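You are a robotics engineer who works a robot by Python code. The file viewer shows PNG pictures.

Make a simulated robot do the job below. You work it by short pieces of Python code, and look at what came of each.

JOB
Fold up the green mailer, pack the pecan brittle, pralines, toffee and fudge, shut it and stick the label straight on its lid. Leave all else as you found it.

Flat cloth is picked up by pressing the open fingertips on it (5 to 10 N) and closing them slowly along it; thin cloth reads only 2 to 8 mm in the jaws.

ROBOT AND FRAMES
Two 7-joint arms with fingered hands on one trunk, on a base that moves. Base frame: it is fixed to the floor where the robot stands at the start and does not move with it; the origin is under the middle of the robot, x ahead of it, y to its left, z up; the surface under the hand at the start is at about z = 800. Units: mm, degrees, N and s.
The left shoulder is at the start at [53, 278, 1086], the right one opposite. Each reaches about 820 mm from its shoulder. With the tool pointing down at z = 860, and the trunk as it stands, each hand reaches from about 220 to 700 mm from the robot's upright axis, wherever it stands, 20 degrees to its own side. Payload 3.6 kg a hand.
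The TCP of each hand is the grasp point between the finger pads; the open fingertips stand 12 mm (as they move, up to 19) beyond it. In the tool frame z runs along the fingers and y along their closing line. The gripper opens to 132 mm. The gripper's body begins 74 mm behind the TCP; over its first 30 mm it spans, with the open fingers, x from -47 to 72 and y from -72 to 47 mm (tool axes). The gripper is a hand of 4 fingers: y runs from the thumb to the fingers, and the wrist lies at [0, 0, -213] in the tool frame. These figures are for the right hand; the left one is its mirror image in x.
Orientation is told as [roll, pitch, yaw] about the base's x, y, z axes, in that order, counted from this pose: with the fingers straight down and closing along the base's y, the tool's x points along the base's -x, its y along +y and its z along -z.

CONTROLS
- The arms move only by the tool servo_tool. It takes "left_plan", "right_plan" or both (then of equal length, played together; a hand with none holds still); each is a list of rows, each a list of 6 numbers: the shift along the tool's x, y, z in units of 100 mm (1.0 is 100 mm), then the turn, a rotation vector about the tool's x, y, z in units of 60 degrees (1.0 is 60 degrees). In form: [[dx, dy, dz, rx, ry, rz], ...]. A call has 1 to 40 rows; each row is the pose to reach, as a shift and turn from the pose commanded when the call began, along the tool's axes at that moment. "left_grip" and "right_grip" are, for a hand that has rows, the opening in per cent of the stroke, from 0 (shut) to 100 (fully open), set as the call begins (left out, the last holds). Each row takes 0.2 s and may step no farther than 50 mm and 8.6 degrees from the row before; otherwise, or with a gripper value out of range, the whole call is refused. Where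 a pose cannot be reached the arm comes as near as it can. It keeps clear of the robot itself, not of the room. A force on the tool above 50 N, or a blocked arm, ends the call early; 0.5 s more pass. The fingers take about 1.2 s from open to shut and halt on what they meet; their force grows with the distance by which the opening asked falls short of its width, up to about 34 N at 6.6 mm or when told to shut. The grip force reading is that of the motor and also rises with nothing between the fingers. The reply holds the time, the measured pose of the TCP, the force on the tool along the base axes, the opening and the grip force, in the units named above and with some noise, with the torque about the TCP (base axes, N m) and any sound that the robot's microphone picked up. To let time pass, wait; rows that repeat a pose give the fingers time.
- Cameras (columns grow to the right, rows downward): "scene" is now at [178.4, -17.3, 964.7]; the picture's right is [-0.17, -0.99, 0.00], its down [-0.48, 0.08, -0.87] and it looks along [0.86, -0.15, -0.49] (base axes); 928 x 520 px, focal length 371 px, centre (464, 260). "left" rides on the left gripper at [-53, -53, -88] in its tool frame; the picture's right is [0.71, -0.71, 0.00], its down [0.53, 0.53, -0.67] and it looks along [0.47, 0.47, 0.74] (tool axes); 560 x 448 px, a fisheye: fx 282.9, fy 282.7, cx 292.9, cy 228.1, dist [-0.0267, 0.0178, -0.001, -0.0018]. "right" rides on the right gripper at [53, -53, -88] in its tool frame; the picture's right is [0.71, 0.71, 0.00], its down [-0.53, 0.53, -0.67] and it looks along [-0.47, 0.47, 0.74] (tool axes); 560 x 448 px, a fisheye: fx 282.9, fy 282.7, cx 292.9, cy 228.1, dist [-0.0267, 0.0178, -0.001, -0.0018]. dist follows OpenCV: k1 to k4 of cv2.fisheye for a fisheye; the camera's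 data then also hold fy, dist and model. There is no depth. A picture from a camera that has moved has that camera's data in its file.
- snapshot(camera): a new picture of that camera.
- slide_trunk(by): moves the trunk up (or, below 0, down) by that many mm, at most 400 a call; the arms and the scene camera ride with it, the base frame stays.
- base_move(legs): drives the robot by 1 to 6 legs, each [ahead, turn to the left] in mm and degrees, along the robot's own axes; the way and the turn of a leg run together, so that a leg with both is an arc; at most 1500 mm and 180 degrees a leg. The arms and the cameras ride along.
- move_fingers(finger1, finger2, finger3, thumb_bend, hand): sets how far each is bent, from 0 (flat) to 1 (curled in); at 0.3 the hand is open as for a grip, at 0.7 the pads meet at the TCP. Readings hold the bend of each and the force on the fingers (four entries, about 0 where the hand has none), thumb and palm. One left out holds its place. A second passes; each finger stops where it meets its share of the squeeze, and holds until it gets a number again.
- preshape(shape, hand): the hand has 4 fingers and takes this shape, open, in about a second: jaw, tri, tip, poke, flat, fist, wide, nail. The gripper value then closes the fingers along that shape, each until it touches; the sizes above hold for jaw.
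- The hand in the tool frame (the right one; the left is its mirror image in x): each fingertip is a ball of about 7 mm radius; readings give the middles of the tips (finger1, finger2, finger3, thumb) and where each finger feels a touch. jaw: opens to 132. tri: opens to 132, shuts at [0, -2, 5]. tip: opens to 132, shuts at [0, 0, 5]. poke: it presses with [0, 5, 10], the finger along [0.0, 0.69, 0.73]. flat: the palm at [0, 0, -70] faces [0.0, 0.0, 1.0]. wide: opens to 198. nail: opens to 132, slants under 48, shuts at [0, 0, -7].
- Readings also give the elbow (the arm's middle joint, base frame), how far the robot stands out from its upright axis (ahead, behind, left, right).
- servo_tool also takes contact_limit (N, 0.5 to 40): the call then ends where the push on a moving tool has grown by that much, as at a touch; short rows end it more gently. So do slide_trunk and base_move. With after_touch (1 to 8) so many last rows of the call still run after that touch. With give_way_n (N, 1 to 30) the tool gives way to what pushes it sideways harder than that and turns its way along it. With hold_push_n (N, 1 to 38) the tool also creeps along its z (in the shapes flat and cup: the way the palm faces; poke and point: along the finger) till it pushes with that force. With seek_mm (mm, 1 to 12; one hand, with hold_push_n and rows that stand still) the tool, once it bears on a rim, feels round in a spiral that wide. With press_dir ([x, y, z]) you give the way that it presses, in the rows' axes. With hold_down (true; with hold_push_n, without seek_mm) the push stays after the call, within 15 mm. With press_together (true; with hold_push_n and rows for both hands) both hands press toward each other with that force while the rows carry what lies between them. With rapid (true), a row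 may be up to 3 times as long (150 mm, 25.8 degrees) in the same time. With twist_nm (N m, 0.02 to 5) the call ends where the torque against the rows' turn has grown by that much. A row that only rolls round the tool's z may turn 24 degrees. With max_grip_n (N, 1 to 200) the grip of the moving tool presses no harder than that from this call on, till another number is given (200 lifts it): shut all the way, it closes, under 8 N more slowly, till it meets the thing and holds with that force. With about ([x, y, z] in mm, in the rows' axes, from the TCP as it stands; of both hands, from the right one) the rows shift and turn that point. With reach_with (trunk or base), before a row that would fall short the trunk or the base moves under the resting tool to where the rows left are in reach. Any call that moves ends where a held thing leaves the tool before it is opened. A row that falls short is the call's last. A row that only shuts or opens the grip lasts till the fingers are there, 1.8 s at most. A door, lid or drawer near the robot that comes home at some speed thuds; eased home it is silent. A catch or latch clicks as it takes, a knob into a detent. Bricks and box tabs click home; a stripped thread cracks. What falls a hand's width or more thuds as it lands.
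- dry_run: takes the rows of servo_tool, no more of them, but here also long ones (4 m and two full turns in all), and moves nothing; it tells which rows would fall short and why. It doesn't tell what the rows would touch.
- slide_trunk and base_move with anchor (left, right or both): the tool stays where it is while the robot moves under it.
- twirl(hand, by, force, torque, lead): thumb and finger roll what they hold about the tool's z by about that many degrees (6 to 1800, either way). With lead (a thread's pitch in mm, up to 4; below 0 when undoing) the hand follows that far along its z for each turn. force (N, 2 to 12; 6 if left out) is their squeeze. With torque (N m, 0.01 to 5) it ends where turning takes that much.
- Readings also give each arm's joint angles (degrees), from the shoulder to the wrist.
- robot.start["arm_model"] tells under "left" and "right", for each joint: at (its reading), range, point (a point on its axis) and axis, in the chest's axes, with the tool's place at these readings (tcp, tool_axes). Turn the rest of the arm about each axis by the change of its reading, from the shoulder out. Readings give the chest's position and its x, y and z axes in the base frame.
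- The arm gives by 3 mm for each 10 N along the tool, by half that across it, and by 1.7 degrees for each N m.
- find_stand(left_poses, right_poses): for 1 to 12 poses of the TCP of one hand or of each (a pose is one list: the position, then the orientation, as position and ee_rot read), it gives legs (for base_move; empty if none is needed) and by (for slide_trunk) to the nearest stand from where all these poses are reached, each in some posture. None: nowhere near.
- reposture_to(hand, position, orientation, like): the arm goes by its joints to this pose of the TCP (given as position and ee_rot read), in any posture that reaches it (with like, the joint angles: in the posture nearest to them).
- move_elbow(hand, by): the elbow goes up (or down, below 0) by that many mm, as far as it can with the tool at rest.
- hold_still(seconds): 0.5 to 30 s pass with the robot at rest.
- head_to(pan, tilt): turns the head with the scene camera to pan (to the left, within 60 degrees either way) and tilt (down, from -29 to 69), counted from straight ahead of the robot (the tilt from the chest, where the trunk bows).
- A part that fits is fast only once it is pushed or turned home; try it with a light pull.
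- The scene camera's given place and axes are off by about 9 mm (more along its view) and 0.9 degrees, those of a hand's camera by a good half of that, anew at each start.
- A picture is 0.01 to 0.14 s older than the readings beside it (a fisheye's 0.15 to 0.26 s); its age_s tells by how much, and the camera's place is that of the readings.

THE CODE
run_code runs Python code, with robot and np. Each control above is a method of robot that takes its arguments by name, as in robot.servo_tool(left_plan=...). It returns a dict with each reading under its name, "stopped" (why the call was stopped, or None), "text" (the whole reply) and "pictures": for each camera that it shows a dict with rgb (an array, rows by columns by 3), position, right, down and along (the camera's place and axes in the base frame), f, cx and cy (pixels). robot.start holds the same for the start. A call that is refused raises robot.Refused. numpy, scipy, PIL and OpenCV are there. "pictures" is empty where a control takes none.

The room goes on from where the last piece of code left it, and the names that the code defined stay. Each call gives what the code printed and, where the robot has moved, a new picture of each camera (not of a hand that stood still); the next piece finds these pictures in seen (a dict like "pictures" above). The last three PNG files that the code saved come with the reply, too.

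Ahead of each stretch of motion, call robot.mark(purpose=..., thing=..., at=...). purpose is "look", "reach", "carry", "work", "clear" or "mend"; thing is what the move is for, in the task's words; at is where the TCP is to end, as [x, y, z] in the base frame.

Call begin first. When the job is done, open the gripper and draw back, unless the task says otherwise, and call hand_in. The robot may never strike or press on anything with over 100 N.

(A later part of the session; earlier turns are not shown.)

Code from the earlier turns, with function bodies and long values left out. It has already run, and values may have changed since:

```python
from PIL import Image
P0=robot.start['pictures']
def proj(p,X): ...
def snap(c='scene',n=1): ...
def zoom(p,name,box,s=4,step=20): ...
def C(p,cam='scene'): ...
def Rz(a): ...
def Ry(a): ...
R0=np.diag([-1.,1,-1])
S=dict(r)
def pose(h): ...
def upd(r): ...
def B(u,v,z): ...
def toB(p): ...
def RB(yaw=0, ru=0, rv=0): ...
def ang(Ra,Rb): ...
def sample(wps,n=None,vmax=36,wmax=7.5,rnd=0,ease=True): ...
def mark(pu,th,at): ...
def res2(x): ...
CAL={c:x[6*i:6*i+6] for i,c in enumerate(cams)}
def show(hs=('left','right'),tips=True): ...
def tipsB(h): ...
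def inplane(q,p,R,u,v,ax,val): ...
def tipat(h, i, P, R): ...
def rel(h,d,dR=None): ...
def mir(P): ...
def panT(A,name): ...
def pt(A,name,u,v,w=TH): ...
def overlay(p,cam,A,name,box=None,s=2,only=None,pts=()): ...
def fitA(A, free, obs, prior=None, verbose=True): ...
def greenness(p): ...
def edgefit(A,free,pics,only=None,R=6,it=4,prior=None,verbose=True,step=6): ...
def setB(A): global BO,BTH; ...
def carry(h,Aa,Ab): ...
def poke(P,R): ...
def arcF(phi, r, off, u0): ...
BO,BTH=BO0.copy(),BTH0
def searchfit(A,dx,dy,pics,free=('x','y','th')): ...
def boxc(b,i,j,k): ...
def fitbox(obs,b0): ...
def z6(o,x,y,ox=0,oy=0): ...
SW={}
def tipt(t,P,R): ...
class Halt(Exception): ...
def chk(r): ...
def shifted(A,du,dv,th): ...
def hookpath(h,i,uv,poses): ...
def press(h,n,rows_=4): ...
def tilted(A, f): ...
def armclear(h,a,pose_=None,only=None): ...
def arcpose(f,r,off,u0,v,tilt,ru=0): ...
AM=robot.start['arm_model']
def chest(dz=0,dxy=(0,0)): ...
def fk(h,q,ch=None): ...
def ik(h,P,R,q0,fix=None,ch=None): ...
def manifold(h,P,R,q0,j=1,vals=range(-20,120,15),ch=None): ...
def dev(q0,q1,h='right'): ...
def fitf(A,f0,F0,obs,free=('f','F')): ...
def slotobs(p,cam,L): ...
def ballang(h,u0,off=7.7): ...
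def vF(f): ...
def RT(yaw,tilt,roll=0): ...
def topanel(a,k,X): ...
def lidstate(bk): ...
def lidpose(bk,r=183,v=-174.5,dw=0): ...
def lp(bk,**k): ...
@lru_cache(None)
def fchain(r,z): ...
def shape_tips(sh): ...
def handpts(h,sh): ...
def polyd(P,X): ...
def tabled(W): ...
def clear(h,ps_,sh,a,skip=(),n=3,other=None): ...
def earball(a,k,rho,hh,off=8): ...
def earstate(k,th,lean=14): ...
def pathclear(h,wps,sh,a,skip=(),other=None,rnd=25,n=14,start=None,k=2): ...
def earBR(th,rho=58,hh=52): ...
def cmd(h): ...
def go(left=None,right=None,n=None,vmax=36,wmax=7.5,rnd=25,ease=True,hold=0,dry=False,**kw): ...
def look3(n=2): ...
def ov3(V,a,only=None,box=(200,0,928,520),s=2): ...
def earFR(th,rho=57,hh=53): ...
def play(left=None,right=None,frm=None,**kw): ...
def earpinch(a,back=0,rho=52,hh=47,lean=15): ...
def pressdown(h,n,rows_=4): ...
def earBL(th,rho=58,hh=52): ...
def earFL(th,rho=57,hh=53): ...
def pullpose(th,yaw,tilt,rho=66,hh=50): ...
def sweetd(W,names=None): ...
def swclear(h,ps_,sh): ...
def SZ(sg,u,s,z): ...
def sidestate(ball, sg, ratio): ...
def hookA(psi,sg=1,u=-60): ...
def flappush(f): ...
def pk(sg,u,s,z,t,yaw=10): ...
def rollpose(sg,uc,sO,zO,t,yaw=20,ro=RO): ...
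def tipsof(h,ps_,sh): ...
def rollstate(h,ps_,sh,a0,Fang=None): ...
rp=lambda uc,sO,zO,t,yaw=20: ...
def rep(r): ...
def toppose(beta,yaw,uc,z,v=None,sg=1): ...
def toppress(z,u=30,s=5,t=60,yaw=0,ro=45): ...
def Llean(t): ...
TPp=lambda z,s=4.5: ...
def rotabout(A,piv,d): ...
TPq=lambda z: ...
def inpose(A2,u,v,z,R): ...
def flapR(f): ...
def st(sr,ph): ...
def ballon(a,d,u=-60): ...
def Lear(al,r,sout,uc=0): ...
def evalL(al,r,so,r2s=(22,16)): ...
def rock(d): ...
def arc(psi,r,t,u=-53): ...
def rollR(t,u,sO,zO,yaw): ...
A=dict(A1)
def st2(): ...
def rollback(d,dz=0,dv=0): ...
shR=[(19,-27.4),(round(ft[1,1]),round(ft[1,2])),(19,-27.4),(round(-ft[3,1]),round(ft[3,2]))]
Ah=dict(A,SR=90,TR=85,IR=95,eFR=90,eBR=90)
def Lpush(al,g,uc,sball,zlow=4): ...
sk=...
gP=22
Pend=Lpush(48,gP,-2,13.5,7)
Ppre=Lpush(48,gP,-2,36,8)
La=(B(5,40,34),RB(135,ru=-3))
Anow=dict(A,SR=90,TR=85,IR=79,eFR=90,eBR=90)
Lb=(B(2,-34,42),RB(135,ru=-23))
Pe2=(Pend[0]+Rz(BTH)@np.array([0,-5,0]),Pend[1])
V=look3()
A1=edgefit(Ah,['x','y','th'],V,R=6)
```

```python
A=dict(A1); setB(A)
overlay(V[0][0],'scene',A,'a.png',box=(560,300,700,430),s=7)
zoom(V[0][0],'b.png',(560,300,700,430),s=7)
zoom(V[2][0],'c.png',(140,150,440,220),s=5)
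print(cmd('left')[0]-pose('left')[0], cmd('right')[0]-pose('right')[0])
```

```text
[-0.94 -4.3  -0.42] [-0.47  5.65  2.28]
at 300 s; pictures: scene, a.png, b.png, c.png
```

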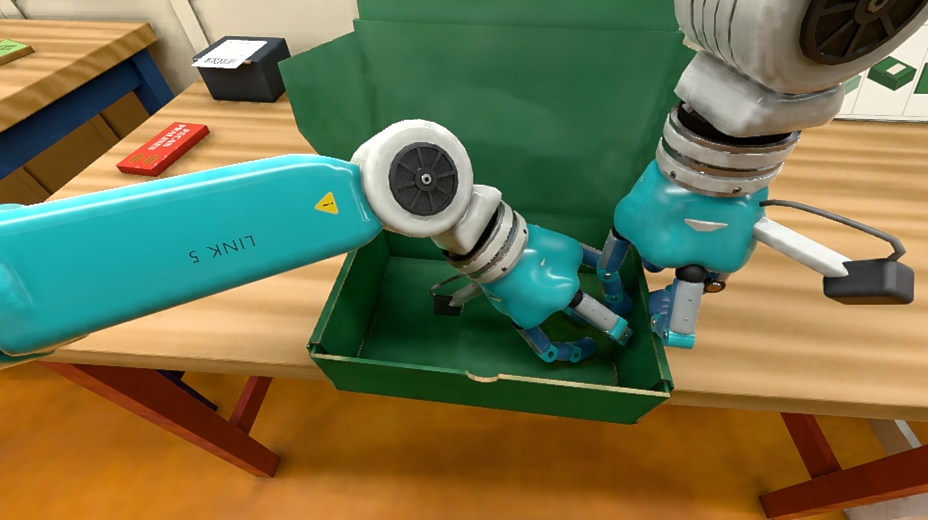

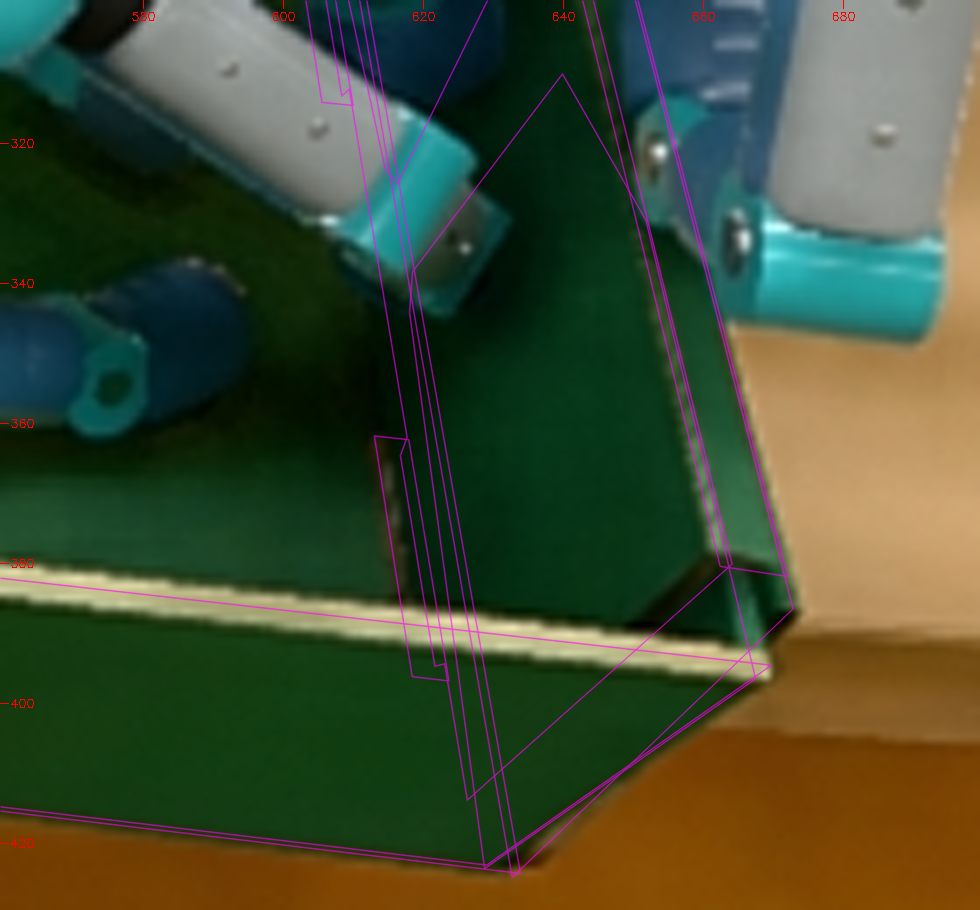

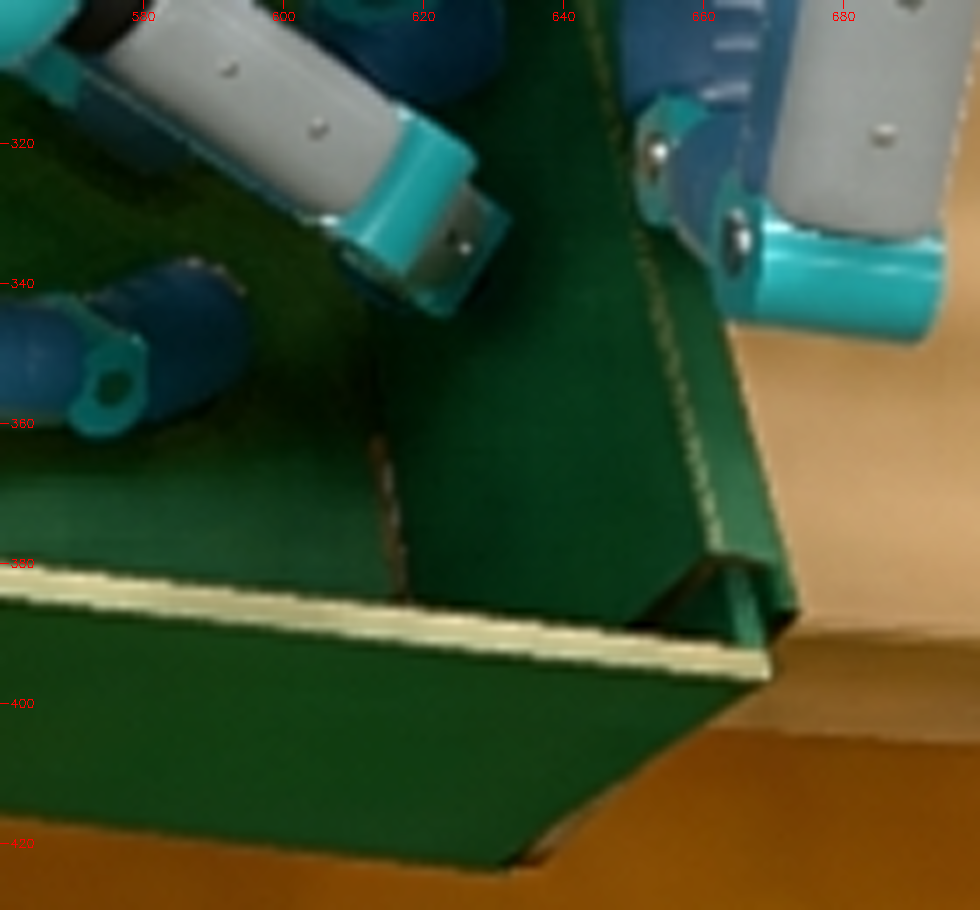

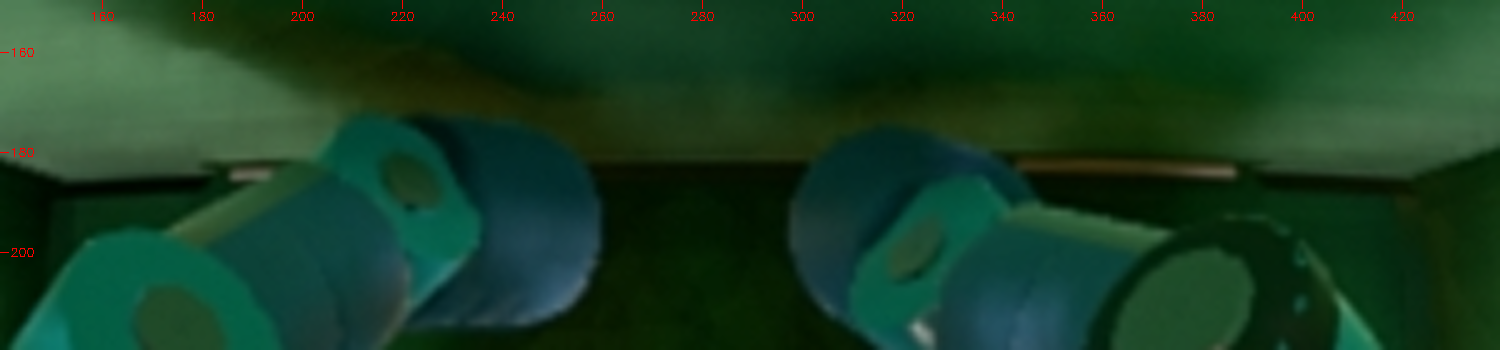

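```python
mark('work','green mailer right inner wall tabs',pose('right')[0]-np.array([0,0,4]))
d=pose('right')[1].T@np.array([0,0,-1.])
r=upd(robot.servo_tool(right_plan=[[0,0,0,0,0,0]]*5,hold_push_n=22,hold_down=True,press_dir=[round(float(x),4) for x in d])); st2(); show()
V=look3()
zoom(V[0][0],'b.png',(560,300,700,430),s=7)
zoom(V[2][0],'c.png',(140,150,440,220),s=5)
```

```text
301.5 [0.77, 0.63, 0.77, 0.7] [5.9, 8.8, 0.0, 0.0, 19.6, 0.0] f2 s,z 12.9 57.2 th -4.1 67.7 tcp [  -3.4 -128.9   66.8] [ -0.8 -12.4  20.7] []
t 301.5 stopped None
left B [ -2.8 -96.6  29. ] eulB [ 38.   31.7 146.7] F_B [ 1.8 10.4 -0.9] T [-0.07  0.    0.04] open 27.7 gf 0.0 ff [0.0, 4.8, 5.6, 0.1, 0.0, 0.0]
   tipsB [[-17.7, -90.4, 14.5], [-16.8, -110.0, 36.0], [11.7, -109.9, 35.8], [11.1, -90.7, 14.4]] j [35.2, 8.0, -58.6, 74.8, -111.6, 49.3, 85.1]
right B [  -3.4 -128.9   66.8] eulB [-4.7  1.  -4.8] F_B [ -0.8 -12.4  20.7] T [0.19 0.21 0.05] open 18.7 gf 17.2 ff [5.9, 8.8, 0.0, 0.0, 19.6, 0.0]
   tipsB [[-21.3, -125.0, 94.3], [-2.6, -113.9, 57.2], [16.5, -128.0, 93.9], [-3.6, -130.9, 67.7]] j [97.4, 26.7, -128.7, 106.7, 86.8, -39.3, 17.3]
   | left_mean force: [3.28, 8.87, 0.65] | left_touch: [-, [4.2, 25.3, 9.3], [24.8, 4.4, 9.6], -] | right_mean force: [-4.0, -10.72, 14.77] | right_touch: [[37.1, 2.5, -14.8], [-0.2, 12.0, 9.4], -, [0.3, 1.9, 0.3]]
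at 301 s; pictures: scene, right, b.png, c.png
```

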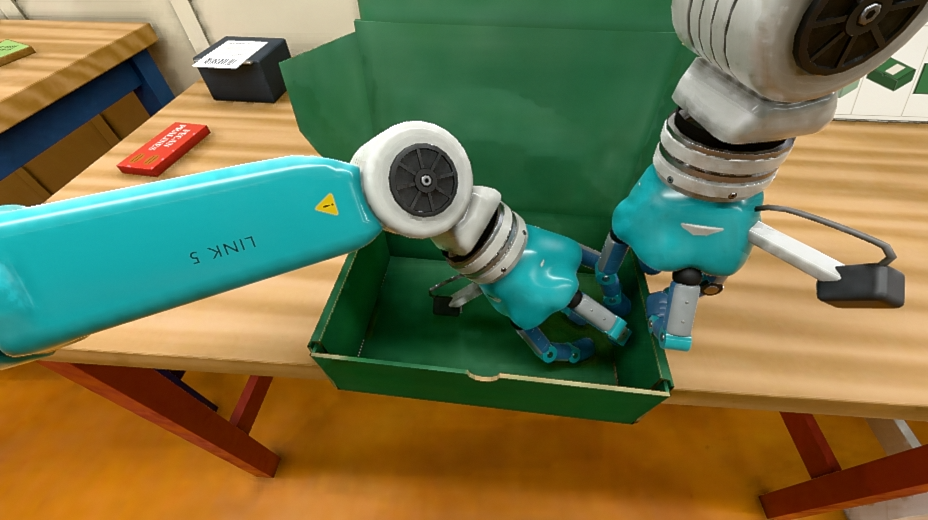

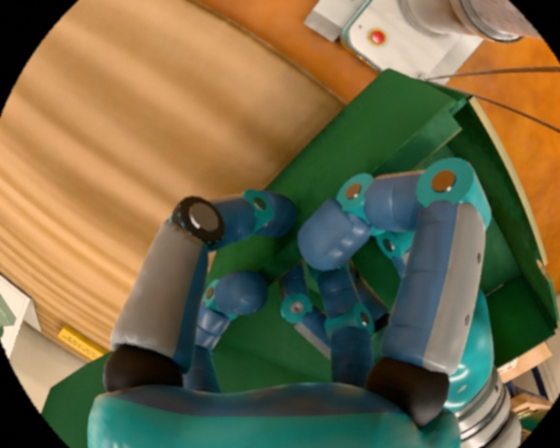

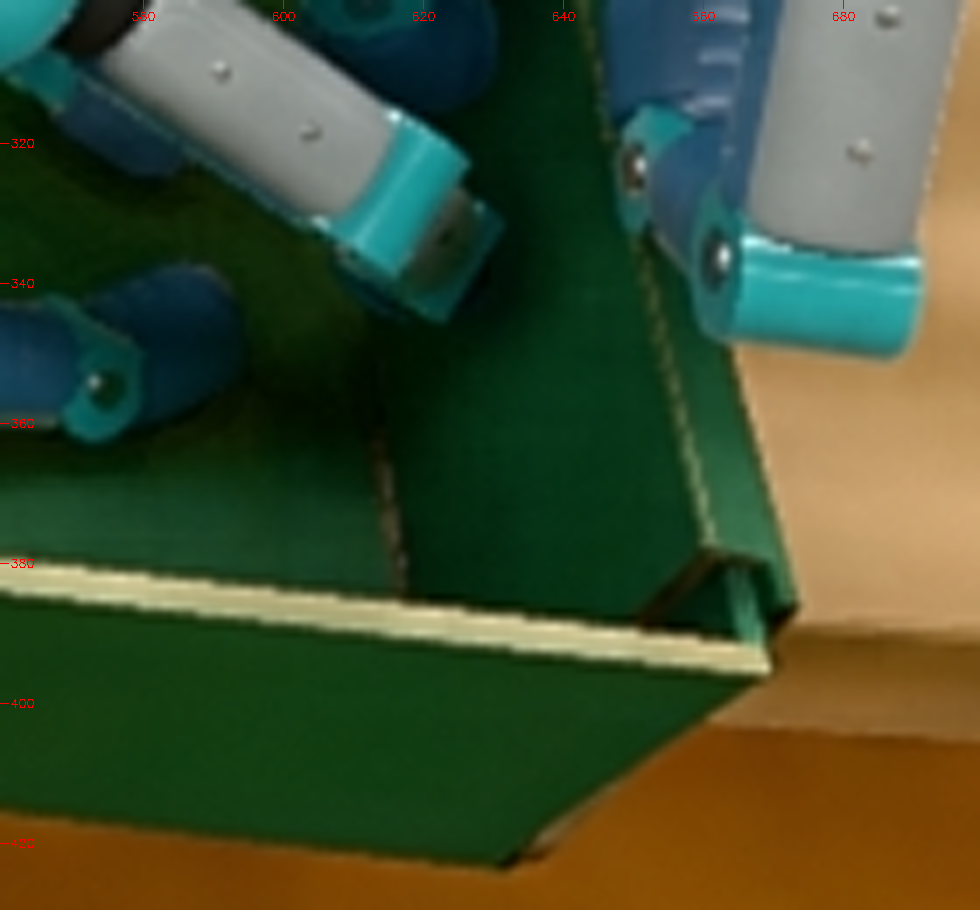

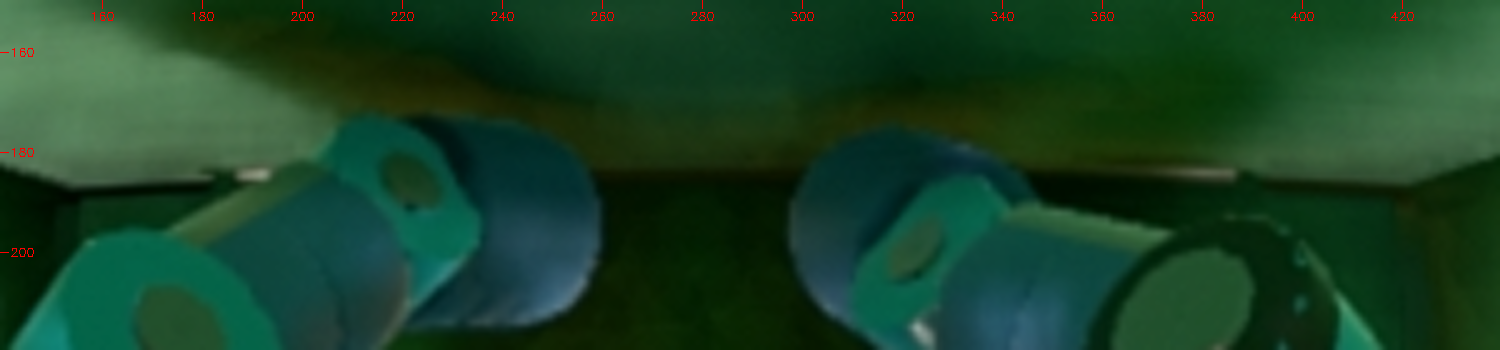

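```python
d=pose('right')[1].T@np.array([0,0,-1.])
r=upd(robot.servo_tool(right_plan=[[0,0,0,0,0,0]]*5,hold_push_n=34,hold_down=True,press_dir=[round(float(x),4) for x in d])); st2(); show()
V=look3()
zoom(V[0][0],'b.png',(560,300,700,430),s=7)
zoom(V[2][0],'c.png',(140,150,440,220),s=5)
```

```text
302.7 [0.77, 0.63, 0.77, 0.7] [14.2, 10.0, 3.6, 0.0, 19.9, 0.0] f2 s,z 13.8 55.7 th -3.2 66.1 tcp [  -3.3 -128.    65.2] [ -0.5 -15.2  35.1] ['heard: click, click']
t 302.7 stopped None
left B [ -2.6 -95.4  29. ] eulB [ 37.7  31.4 146.6] F_B [ 1.9 10.3 -2.2] T [-0.07  0.02  0.03] open 28.2 gf 0.1 ff [0.0, 5.6, 5.4, 0.1, 0.0, 0.0]
   tipsB [[-17.5, -89.1, 14.5], [-17.5, -109.6, 36.9], [12.1, -108.9, 36.6], [11.3, -89.4, 14.4]] j [35.2, 8.0, -58.7, 74.8, -111.6, 49.4, 85.1]
right B [  -3.3 -128.    65.2] eulB [-4.5  1.2 -4.9] F_B [ -0.5 -15.2  35.1] T [0.37 0.33 0.07] open 19.8 gf 23.8 ff [14.2, 10.0, 3.6, 0.0, 19.9, 0.0]
   tipsB [[-21.6, -123.5, 94.5], [-2.6, -113.0, 55.7], [16.7, -127.3, 92.3], [-3.5, -130.0, 66.1]] j [97.0, 26.9, -128.6, 106.4, 86.9, -39.1, 16.8]
   | left_mean force: [3.75, 9.59, -0.97] | left_touch: [-, [3.6, 26.7, 9.1], [25.9, 4.5, 9.2], -] | right_mean force: [-4.4, -13.79, 31.13] | right_touch: [[36.8, 1.4, -15.6], [-0.2, 12.3, 8.0], [-36.0, 4.8, -16.1], [0.2, 0.4, -0.1]] | heard: click, click
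at 303 s; pictures: scene, b.png, c.png
```

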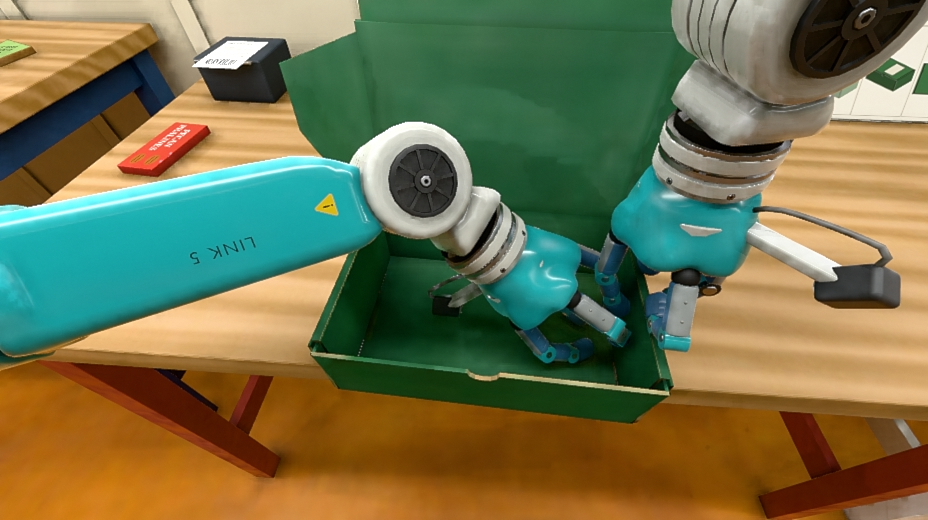

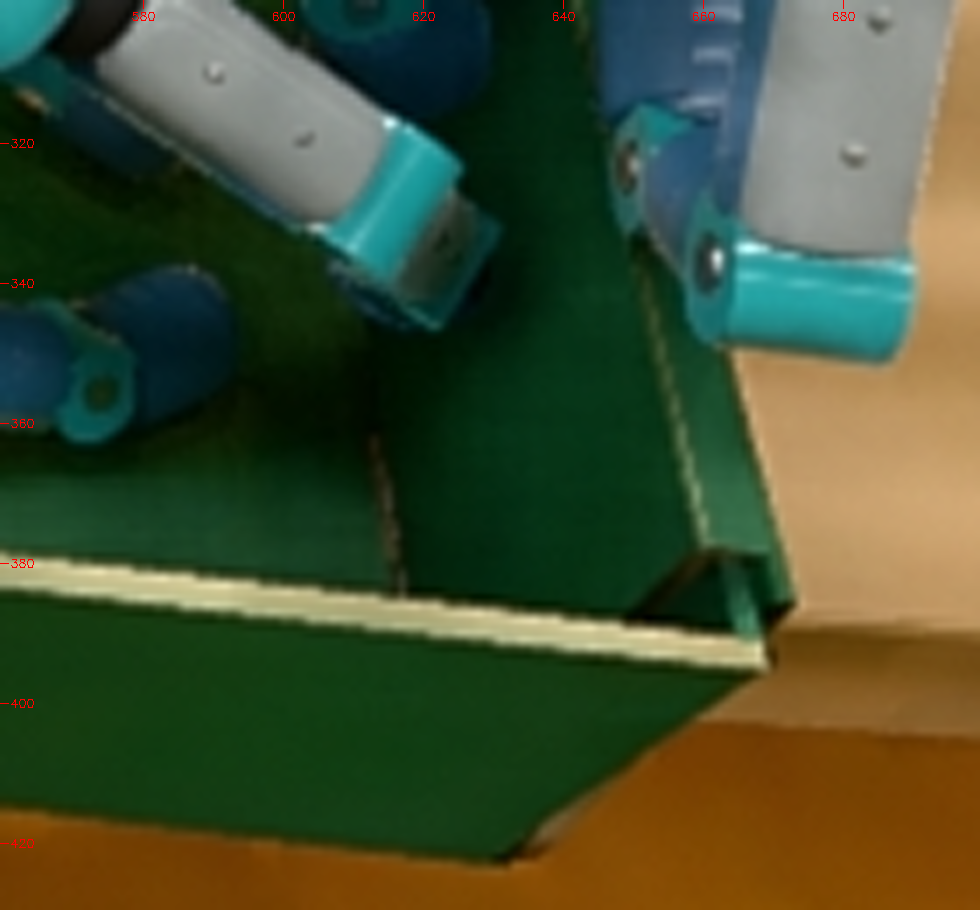

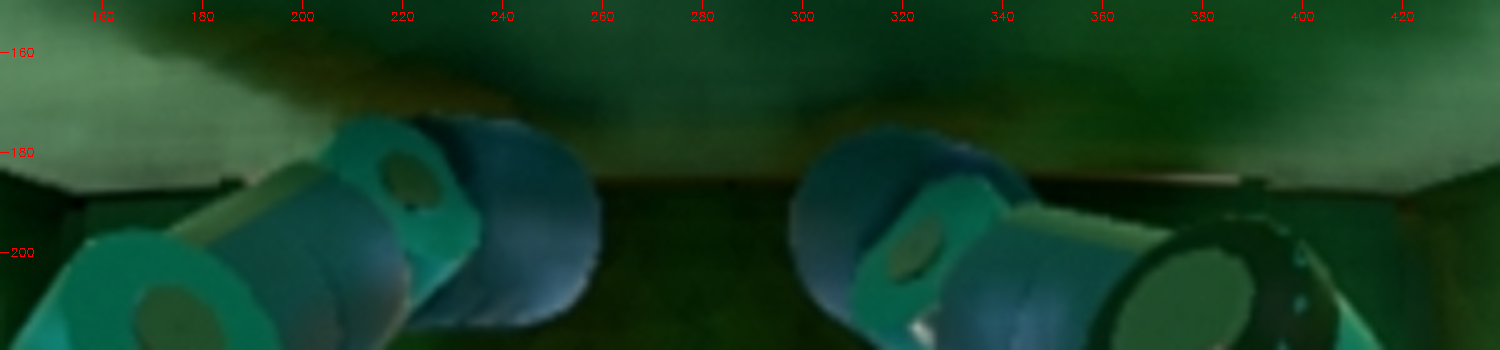

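```python
for k in ['trunk travel left (down, up)','robot x, y, heading','stands out','chest position','chest axes','head pan, tilt']: print(k,S[k])
print(SW)
print(robot.start['text'][:1500])
def fs(**k):
    try:
        r=robot.find_stand(**k); return r['text'] if isinstance(r,dict) else r
    except Exception as e: return repr(e)
for nm,h,yaw in(('brittle','right',20),('pralines','left',117),('toffee','left',153),('toffee','right',63),('fudge','left',104)):
    x,y=SW[nm][:2]; print(nm,h,fs(**{h+'_poses':[[x,y,815,0,0,yaw]]}))
Image.fromarray(P0['scene']['rgb']).resize((1856,1040),Image.LANCZOS).save('a.png')
print({k:P0['scene'][k] for k in P0['scene'] if k!='rgb'})
```

```text
trunk travel left (down, up) [-541.0, 135.0]
robot x, y, heading [-102.9, 11.9, -8.1]
stands out [426.0, 260.0, 354.0, 363.0]
chest position [-104.1, 13.1, 1266.9]
chest axes [[0.9907, -0.1359, -0.0036], [0.1359, 0.9907, -0.0001], [0.0035, -0.0004, 1.0]]
head pan, tilt [0.1, 48.1]
{'fudge': array([368.23, 312.77,  59.1 , 100.04,  49.87,  12.48]), 'pralines': array([636.26, 374.  , 162.22, 124.59,  57.07,  13.2 ]), 'toffee': array([871.13, 123.87, 108.61, 110.2 ,  54.24,  11.3 ]), 'brittle': array([ 715.07, -374.04,   64.58,  141.23,   81.31,   11.85])}
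time_s: 0.0
left_position: [442.2, 201.7, 930.5]
left_ee_rot: [0.1, 0.1, 0.1]
left_wrist_force: [0.0, -0.2, 0.2]
left_torque: [0.01, -0.02, 0.0]
left_opening: 131.7
left_grasp_force: 0.0
left_shape: jaw
left_bend: [0.3, 0.3, 0.3, 0.3]
left_finger forces: [0.1, 0.1, 0.1, 0.0, 0.0, 0.1]
left_fingertips: [[-72.9, -0.3, 5.6], [0.6, 72.9, 4.2], [72.8, -0.2, 4.6], [0.3, -73.6, 4.6]]
left_joint angles: [75.5, 53.8, -51.7, 108.3, -89.2, 104.1, -21.1]
left_elbow: [312.9, 453.1, 1072.5]
right_position: [503.5, -223.8, 983.5]
right_ee_rot: [0.0, 0.2, 0.0]
right_wrist_force: [0.1, 0.1, -0.2]
right_torque: [0.01, 0.0, -0.01]
right_opening: 131.9
right_grasp_force: 0.1
right_shape: jaw
right_bend: [0.3, 0.3, 0.3, 0.3]
right_finger forces: [0.0, 0.1, 0.0, 0.1, 0.1, 0.0]
right_fingertips: [[71.4, -0.6, 5.2], [-0.2, 72.2, 4.9], [-71.9, -1.0, 4.7], [0.3, -73.4, 4.7]]
right_joint angles: [78.4, 47.7, -42.2, 90.0, 85.7, -115.2, -34.3]
right_elbow: [331.2, -422.5, 1078.7]
trunk travel left (down, up): [-350.0, 326.0]
robot x, y, heading: [2.0, -0.8, 0.1]
stands out: [584.0, 250.0, 522.0, 500.0]
chest position: [14.3, -0.6, 1073.0]
chest axes: [[0.998, 0.0, -0.0636], [0.0, 1.0, 0.0], [0.0636, 0.0, 0.998]]
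head pan, tilt: [-9.8, 29.3]
brittle right legs: [[0.0, -45.0], [212.1, 0.0], [0.0, 105.0]]
by: -100.0
pralines left legs: [[0.0, 33.7], [270.4, 0.0], [0.0, -33.7]]
by: -100.0
toffee left legs: [[0.0, 33.7], [270.4, 0.0], [0.0, -93.7]]
by: -100.0
toffee right legs: [[0.0, 33.7], [270.4, 0.0], [0.0, 56.3]]
by: -100.0
fudge left legs: []
by: 0.0
{'position': array([178.4, -17.3, 964.7]), 'right': array([-0.17, -0.99,  0.  ]), 'down': array([-0.48,  0.08, -0.87]), 'along': array([ 0.86, -0.15, -0.49]), 'f': 370.6, 'cx': 464.0, 'cy': 260.0, 'age_s': 0.114}
at 303 s; pictures: scene, a.png
```

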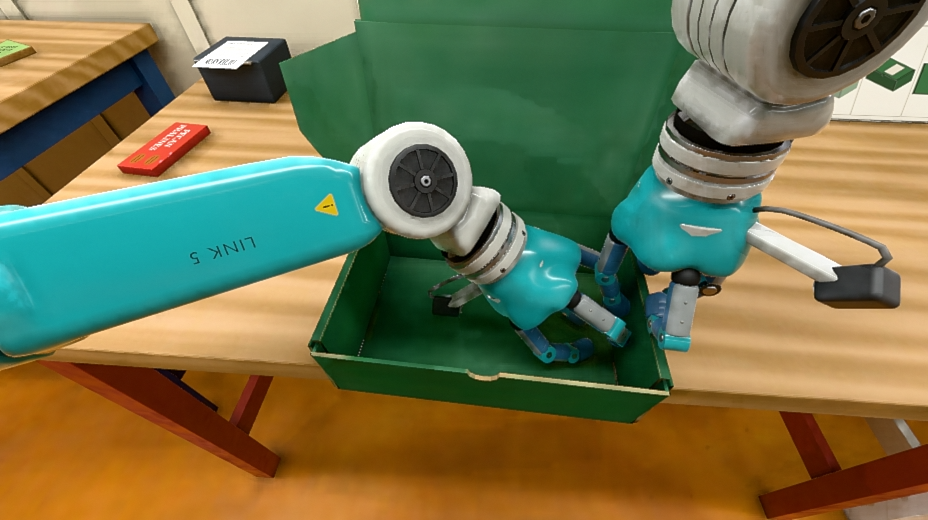

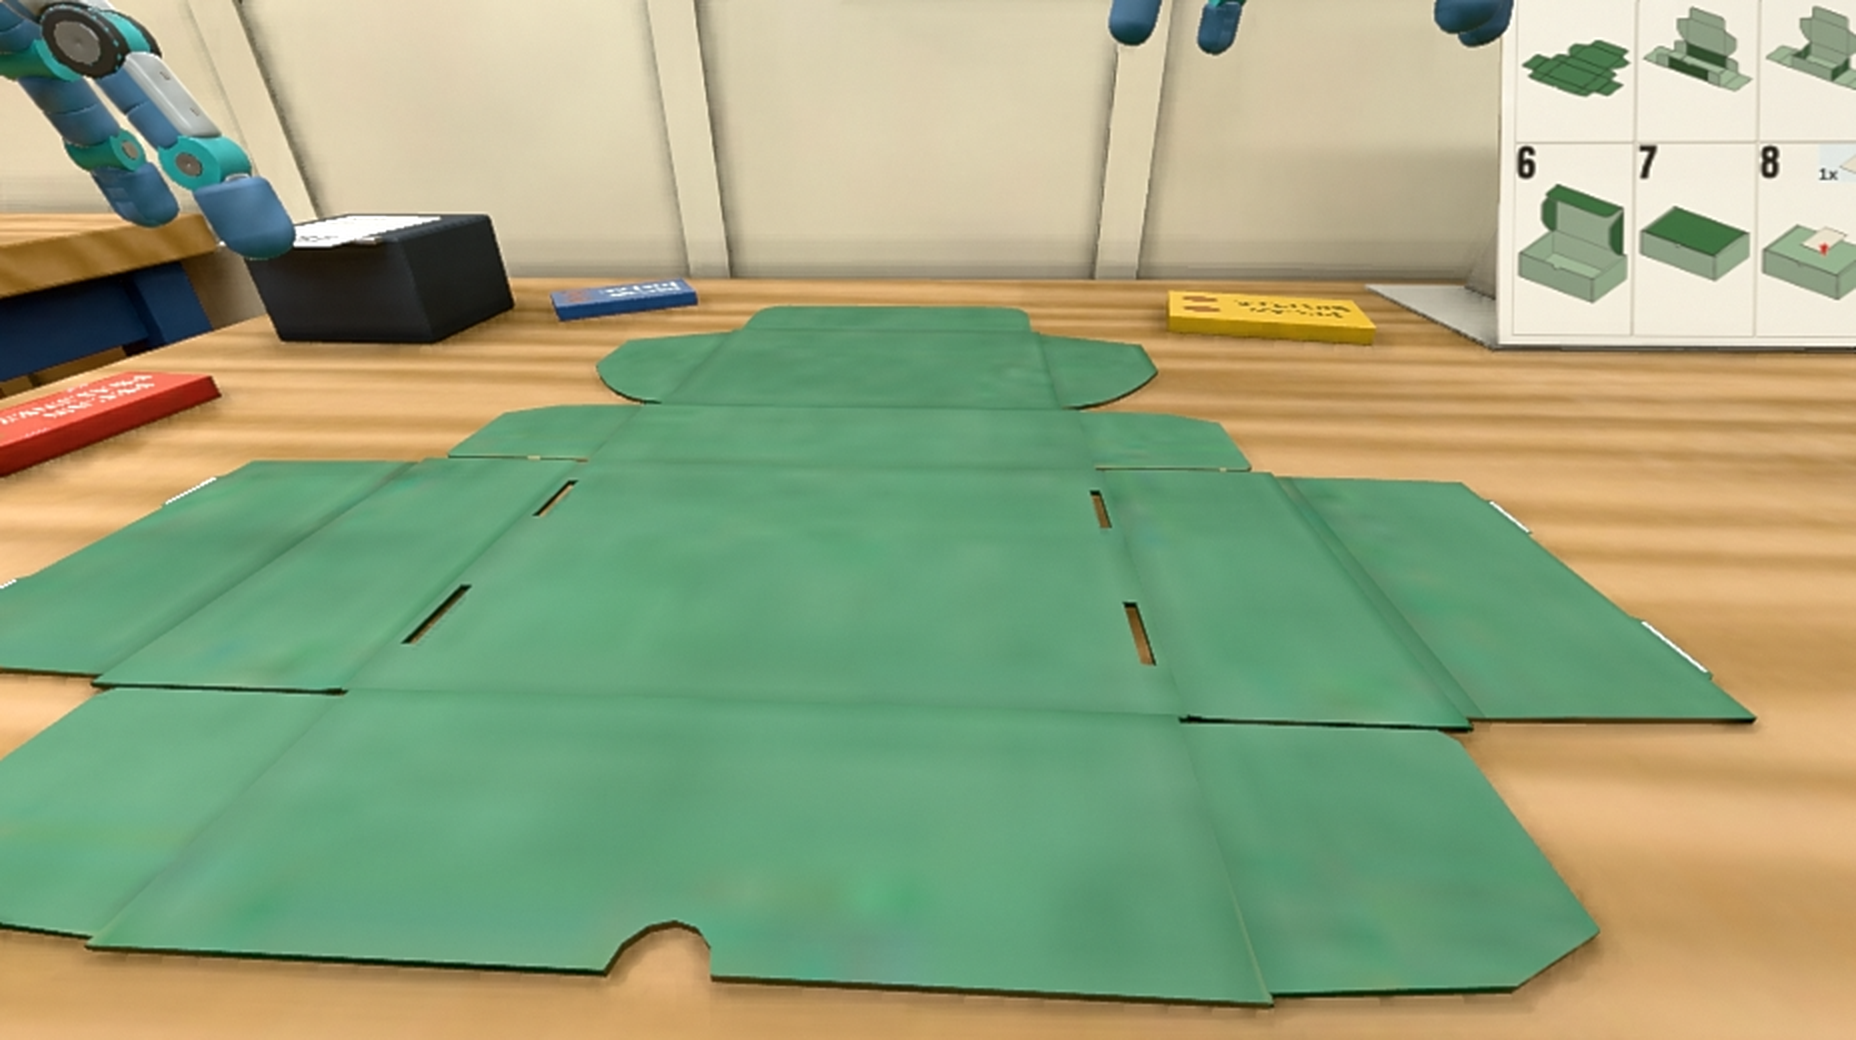

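```python
import cv2
from PIL import ImageDraw
def drawpts(p,cam,curves,name,s=2,box=None):
    q=C(p,cam); im=Image.fromarray(p['rgb']).resize((p['rgb'].shape[1]*s,p['rgb'].shape[0]*s),Image.LANCZOS); d=ImageDraw.Draw(im)
    for X,col in curves:
        X=np.array(X,float); uv=proj(q,X)*s; ok=((X-q['position'])@q['along'])>(-50 if cam!='scene' else 10)
        for a,b,o1,o2 in zip(uv[:-1],uv[1:],ok[:-1],ok[1:]):
            if o1 and o2 and np.linalg.norm(a-b)<300: d.line([tuple(a),tuple(b)],fill=col)
    if box: im=im.crop([b*s for b in box])
    if name: im.save(name)
    return im
def circ(c,r,z): a=np.radians(np.arange(0,361,6)); return np.c_[c[0]+r*np.cos(a),c[1]+r*np.sin(a),np.full(len(a),z)]
rb=S['robot x, y, heading']
cur=[(circ(rb,70,z),'red') for z in(200,400,600,800)]+[(circ(rb,250,z),'blue') for z in(0,200)]
drawpts(V[1][0],'right',cur,'a.png',s=3)
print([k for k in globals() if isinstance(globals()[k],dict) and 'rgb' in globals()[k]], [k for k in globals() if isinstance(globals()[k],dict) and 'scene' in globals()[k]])
```

```text
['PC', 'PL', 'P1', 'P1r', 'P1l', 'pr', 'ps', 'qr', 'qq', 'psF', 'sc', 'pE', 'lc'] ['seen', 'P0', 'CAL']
at 303 s; pictures: a.png
```

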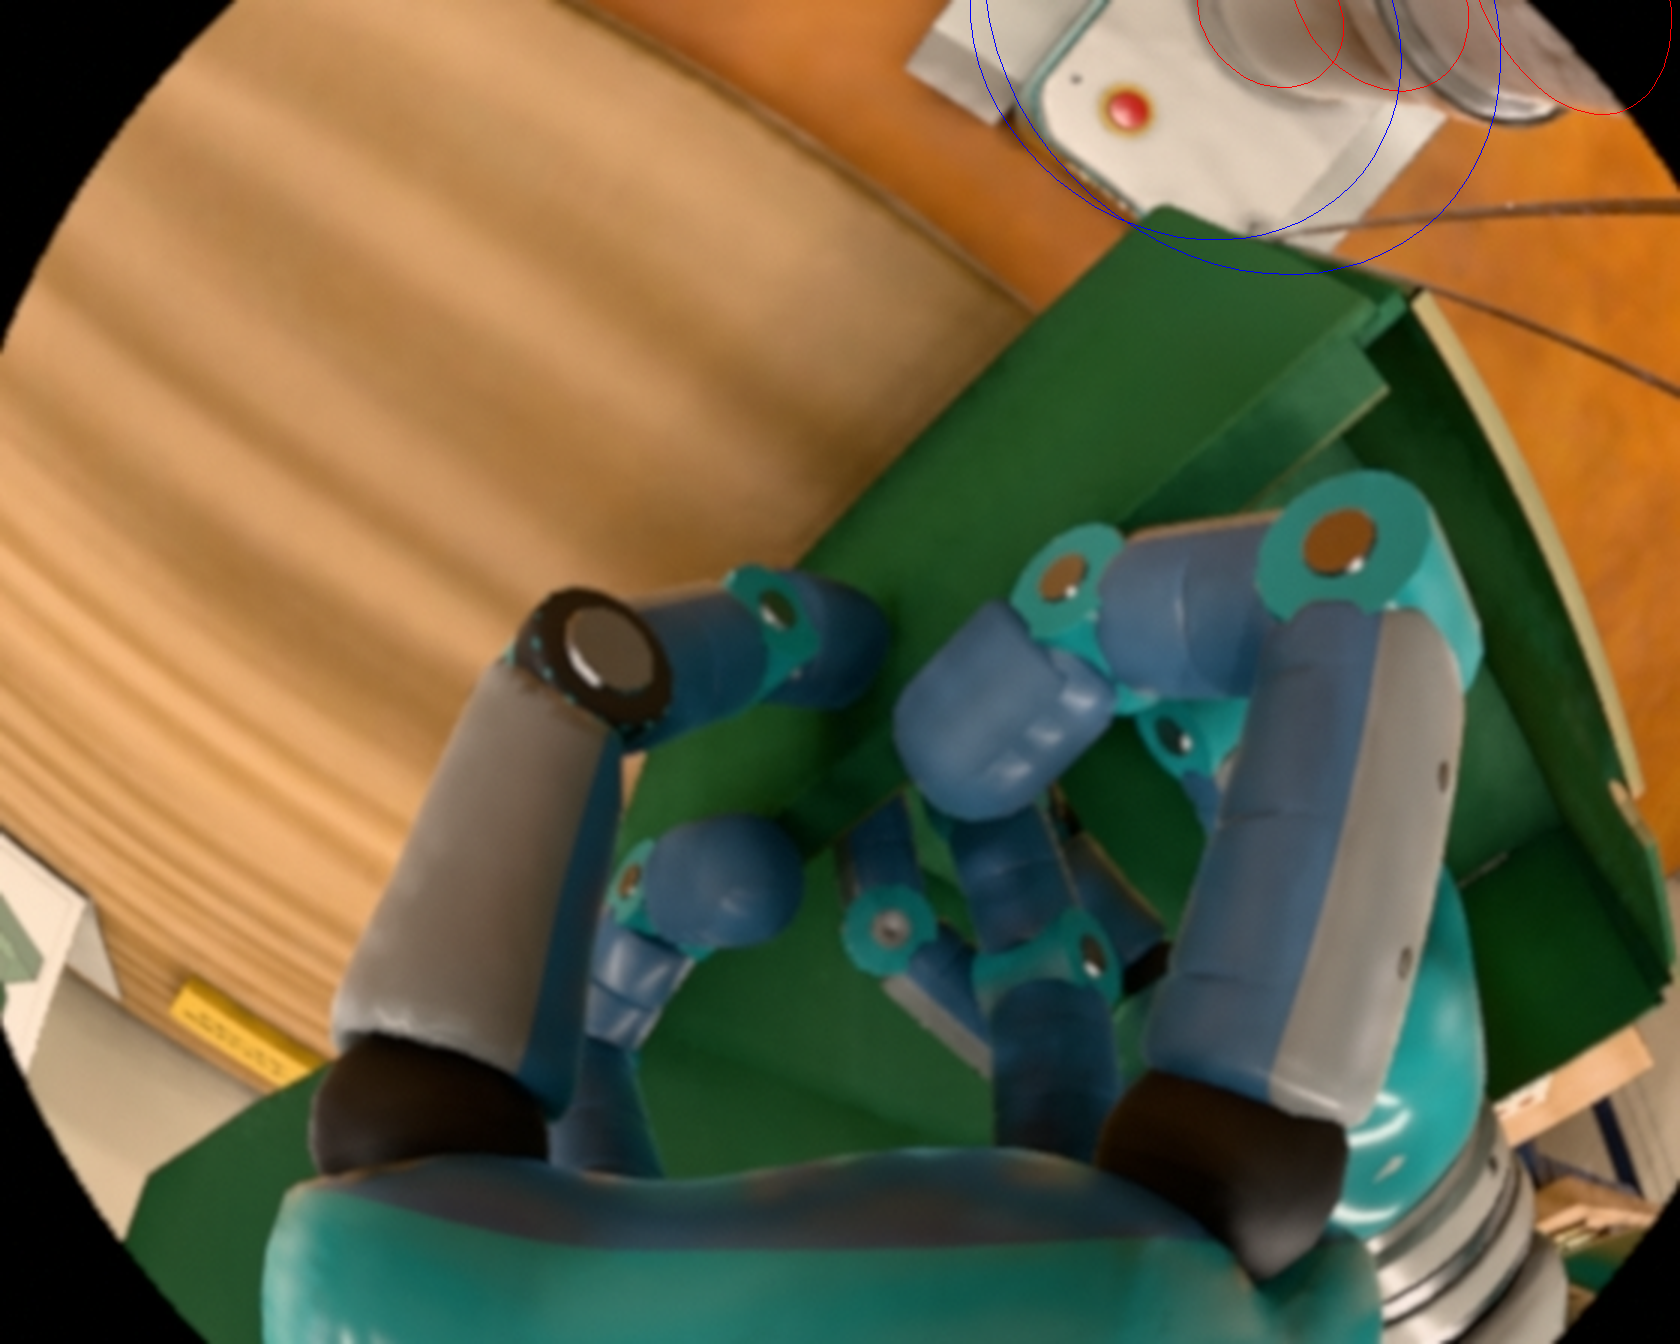

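```python
TA=-12.46
def T2W(U,V): return np.array([216.7,0])+Rz(TA)[:2,:2]@np.array([U,V])
def W2T(p): return Rz(-TA)[:2,:2]@(np.array(p[:2])-np.array([216.7,0]))
for k,v in SW.items(): print(k,W2T(v[:2]).round(0),round(v[2]-TA))
print('box',W2T([A['x'],A['y']]),'robot',W2T(rb))
for h in('left','right'):
    print(h,np.array(AM[h]['point']).round(0).tolist(),AM[h]['tcp'])
print(CAL)
```

```text
fudge [ 80. 338.] 72
pralines [329. 456.] 175
toffee [612. 262.] 121
brittle [ 567. -258.] 77
box [ 53.44 -47.69] robot [-314.64  -57.34]
left [[19.0, 215.0, 1.0], [38.0, 278.0, 16.0], [111.0, 337.0, 14.0], [298.0, 453.0, 20.0], [356.0, 380.0, 46.0], [422.0, 203.0, 98.0], [425.0, 203.0, 43.0]] [435.0, 202.8, -114.2]
right [[19.0, -215.0, 1.0], [38.0, -278.0, 17.0], [118.0, -328.0, 16.0], [316.0, -423.0, 26.0], [385.0, -370.0, 67.0], [479.0, -224.0, 157.0], [483.0, -224.0, 102.0]] [492.9, -223.8, -55.6]
{'scene': array([-1.86, -0.05, 15.85, -0.56,  0.17,  0.38]), 'left': array([ 6.08, -4.94, -6.66,  0.34,  0.21,  0.06]), 'right': array([ 2.24, -2.06,  0.27, -0.43,  0.24, -0.05])}
at 303 s; pictures: none, as the robot has not moved
```

```python
def chest_at(U,V,hd,z):
    bow=np.interp(z,[1073,1200],[3.6,0]); xy=T2W(U,V); Rr=Rz(TA+hd)@Ry(bow)
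    return (np.r_[xy,z]+Rz(TA+hd)@np.array([np.interp(z,[1073,1200],[12,0]),0,0]),Rr)
def reach(h,P,R,ch,n=6,seed=0):
    rg=np.random.RandomState(seed); best=(None,1e9)
    for i in range(n):
        q0=np.array([70,40,-60,60,-90 if h=='left' else 90,0,0.])+rg.randn(7)*[25,25,40,25,60,50,70]
        q,e=ik(h,P,R,q0,ch=ch)
        if e<best[1]: best=(q,e)
        if e<0.5: break
    return best
for U in(-150,-125):
  for z in(1110,1160):
    for nm,h,hds in(('brittle','right',(10,15,20,25)),('toffee','left',(-20,-25,-30,-35))):
        o=[]
        for hd in hds:
            ch=chest_at(U,-10,hd,z); sh=ch[0]+ch[1]@np.array(AM[h]['point'][1]); P=np.r_[SW[nm][:2],814]
            o.append((hd,round(np.linalg.norm(P+[0,0,213]-sh)),round(reach(h,P,Rz(60 if h=='right' else 100)@R0,ch,2)[1],1)))
        print(U,z,nm,o)
```

```text
-150 1110 brittle [(10, 630, np.float64(17.3)), (15, 607, np.float64(2.9)), (20, 586, np.float64(0.0)), (25, 565, np.float64(0.0))]
-150 1110 toffee [(-20, 631, np.float64(17.8)), (-25, 611, np.float64(5.1)), (-30, 593, np.float64(0.0)), (-35, 577, np.float64(0.0))]
-150 1160 brittle [(10, 645, np.float64(27.1)), (15, 622, np.float64(12.6)), (20, 601, np.float64(0.0)), (25, 581, np.float64(0.0))]
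-150 1160 toffee [(-20, 645, np.float64(27.3)), (-25, 625, np.float64(14.4)), (-30, 607, np.float64(2.7)), (-35, 591, np.float64(0.0))]
-125 1110 brittle [(10, 605, np.float64(1.6)), (15, 583, np.float64(0.0)), (20, 561, np.float64(0.0)), (25, 541, np.float64(0.0))]
-125 1110 toffee [(-20, 606, np.float64(2.1)), (-25, 586, np.float64(0.0)), (-30, 568, np.float64(0.0)), (-35, 552, np.float64(0.0))]
-125 1160 brittle [(10, 621, np.float64(11.4)), (15, 598, np.float64(0.0)), (20, 577, np.float64(0.0)), (25, 557, np.float64(0.0))]
-125 1160 toffee [(-20, 621, np.float64(11.6)), (-25, 601, np.float64(0.0)), (-30, 583, np.float64(0.0)), (-35, 567, np.float64(0.0))]
at 303 s; pictures: none, as the robot has not moved
```

```python
A=dict(A,SR=90,TR=88,IR=92,eFR=90,eBR=90,F=86,Bk=85.5)
pl,Rl=pose('left')
E1=(pl+Rz(BTH)@np.array([0,22,8]),RB(135,ru=-45)); E2=(B(-5,-15,95),RB(135,ru=-25)); E3=(B(-25,190,190),RB(135,ru=0))
pathclear('left',[E1,E2,E3],22,A,n=14,k=2,other=('right',pose('right'),shR))
print(go(left=[E1,E2,E3],dry=True))
pc,Rc=cmd('right'); D=Rz(BTH)@np.array([165,32,0.])
print(go(right=[(pc+D,Rc)],dry=True))
```

```text
0 [ -3. -74.  40.] [(7.9, 'other', 'f2l2'), (16.9, 'base', 'tip3')]
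  1 [ -3. -56.  54.] [(12.3, 'other', 'f2l2'), (22.3, 'IL', 'cam')]
  2 [ -4. -41.  69.] [(18.1, 'other', 'f2l2'), (25.0, 'IL', 'cam')]
  3 [ -5. -26.  84.] [(28.5, 'other', 'f2l2'), (38.3, 'IL', 'cam')]
  4 [-6. -7. 98.] [(45.7, 'other', 'f2l2'), (48.0, 'F', 'f0l1')]
  5 [ -8.  15. 109.] [(50.4, 'tuck', 'wrist'), (51.8, 'F', 'f0l2')]
  6 [-10.  37. 119.] [(54.2, 'tuck', 'wrist'), (56.4, 'F', 'f0l2')]
  7 [-12.  59. 129.] [(53.2, 'IL', 'f0l2'), (53.2, 'TL', 'f0l2')]
  8 [-14.  81. 139.] [(49.9, 'IL', 'tip0'), (49.9, 'TL', 'tip0')]
  9 [-16. 102. 149.] [(54.6, 'IL', 'tip0'), (54.6, 'TL', 'tip0')]
  10 [-19. 124. 160.] [(66.5, 'SL', 'tip0'), (66.5, 'TL', 'tip0')]
  11 [-21. 146. 170.] [(76.3, 'dL', 'f3l1'), (78.0, 'lid', 'f2l1')]
  12 [-23. 168. 180.] [(80.7, 'dL', 'f2l1'), (83.6, 'lid', 'f2l1')]
  13 [-25. 190. 190.] [(83.4, 'dL', 'f2l1'), (93.0, 'lid', 'f2l1')]
every row is in reach
left fingertips at the last pose, as now bent (base frame): [[275.0, 151.0, 983.0], [267.0, 122.0, 983.0], [296.0, 114.0, 983.0], [304.0, 143.0, 983.0]]
every row is in reach
right fingertips at the last pose, as now bent (base frame): [[373.0, -180.0, 884.0], [395.0, -174.0, 845.0], [409.0, -193.0, 881.0], [389.0, -190.0, 855.0]]
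at 303 s; pictures: scene
```

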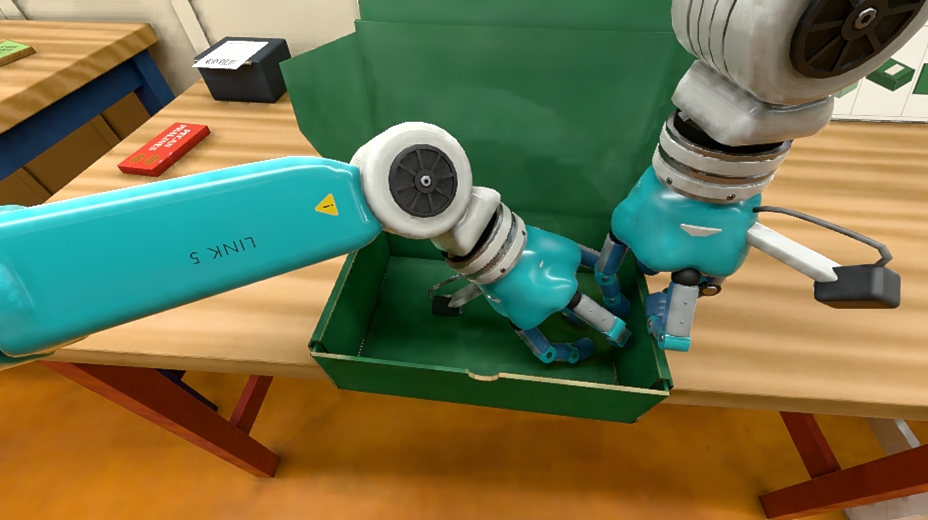

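```python
mark('clear','green mailer',E3[0])
r=chk(go(left=[E1,E2,E3]))
VL=snap('left',2)
pc,Rc=cmd('right'); d=pose('right')[1].T@np.array([0,0,-1.])
mark('carry','green mailer',pose('right')[0]+D)
ps=sample([(pc,Rc),(pc+D,Rc)],8); ps=[(pc,Rc)]+ps
r=play(right=ps,frm={'right':(pc,Rc)},hold_push_n=9,press_dir=[round(float(x),4) for x in d]); show()
V=look3()
A1=edgefit(dict(A,x=A['x']+D[0],y=A['y']+D[1]),['x','y','th','F','Bk','lid'],V,R=14); ov3(V,A1,box=(200,0,928,520))
rb=S['robot x, y, heading']
drawpts(VL,'left',[(circ(rb,80,z),'red') for z in(600,700,800,900,1000)]+[(circ(rb,130,800),'blue')],'c.png',s=2)
```

```text
t 308.4 stopped None
left B [-20.3 191.8 185.6] eulB [  0.4   0.2 134.6] F_B [-0.4  0.2  0. ] T [-0.01  0.02 -0.01] open 28.3 gf 0.1 ff [0.1, 0.0, 0.0, 0.0, 0.0, 0.0]
   tipsB [[-35.0, 206.9, 180.5], [-36.1, 176.1, 179.6], [-4.9, 176.3, 180.8], [-6.2, 206.3, 180.0]] j [53.4, 44.6, -55.5, 118.3, -109.3, 99.7, 114.0]
right B [160.4 -91.4  66.4] eulB [-4.3  1.3 -4.6] F_B [-3.1 -1.6  7.4] T [0.17 0.13 0.06] open 18.5 gf 12.3 ff [2.8, 11.0, 0.0, 0.0, 11.4, 0.0]
   tipsB [[142.5, -86.9, 93.4], [161.1, -74.8, 56.5], [180.2, -91.8, 92.7], [160.1, -91.8, 67.1]] j [85.2, 20.8, -113.4, 60.2, 108.5, -57.5, -27.5]
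   | right_touch: [[37.3, 1.7, -13.8], [-1.2, 13.1, 8.8], -, [1.3, 2.9, 0.5]]
{'x': 420.6, 'y': -61.9, 'th': -11.9, 'F': 86.0, 'Bk': 84.0, 'lid': -442.7} n {'Bk': 17, 'F': 111, 'IL': 27, 'IR': 20, 'SL': 90, 'SR': 62, 'TL': 39, 'TR': 14, 'base': 105, 'dL': 16, 'dR': 2, 'eBL': 28, 'eBR': 21, 'eFL': 28, 'eFR': 28, 'lid': 1, 'tuck': 0} med 0.68
at 308 s; pictures: scene, right, left, a.png, b.png, c.png
```

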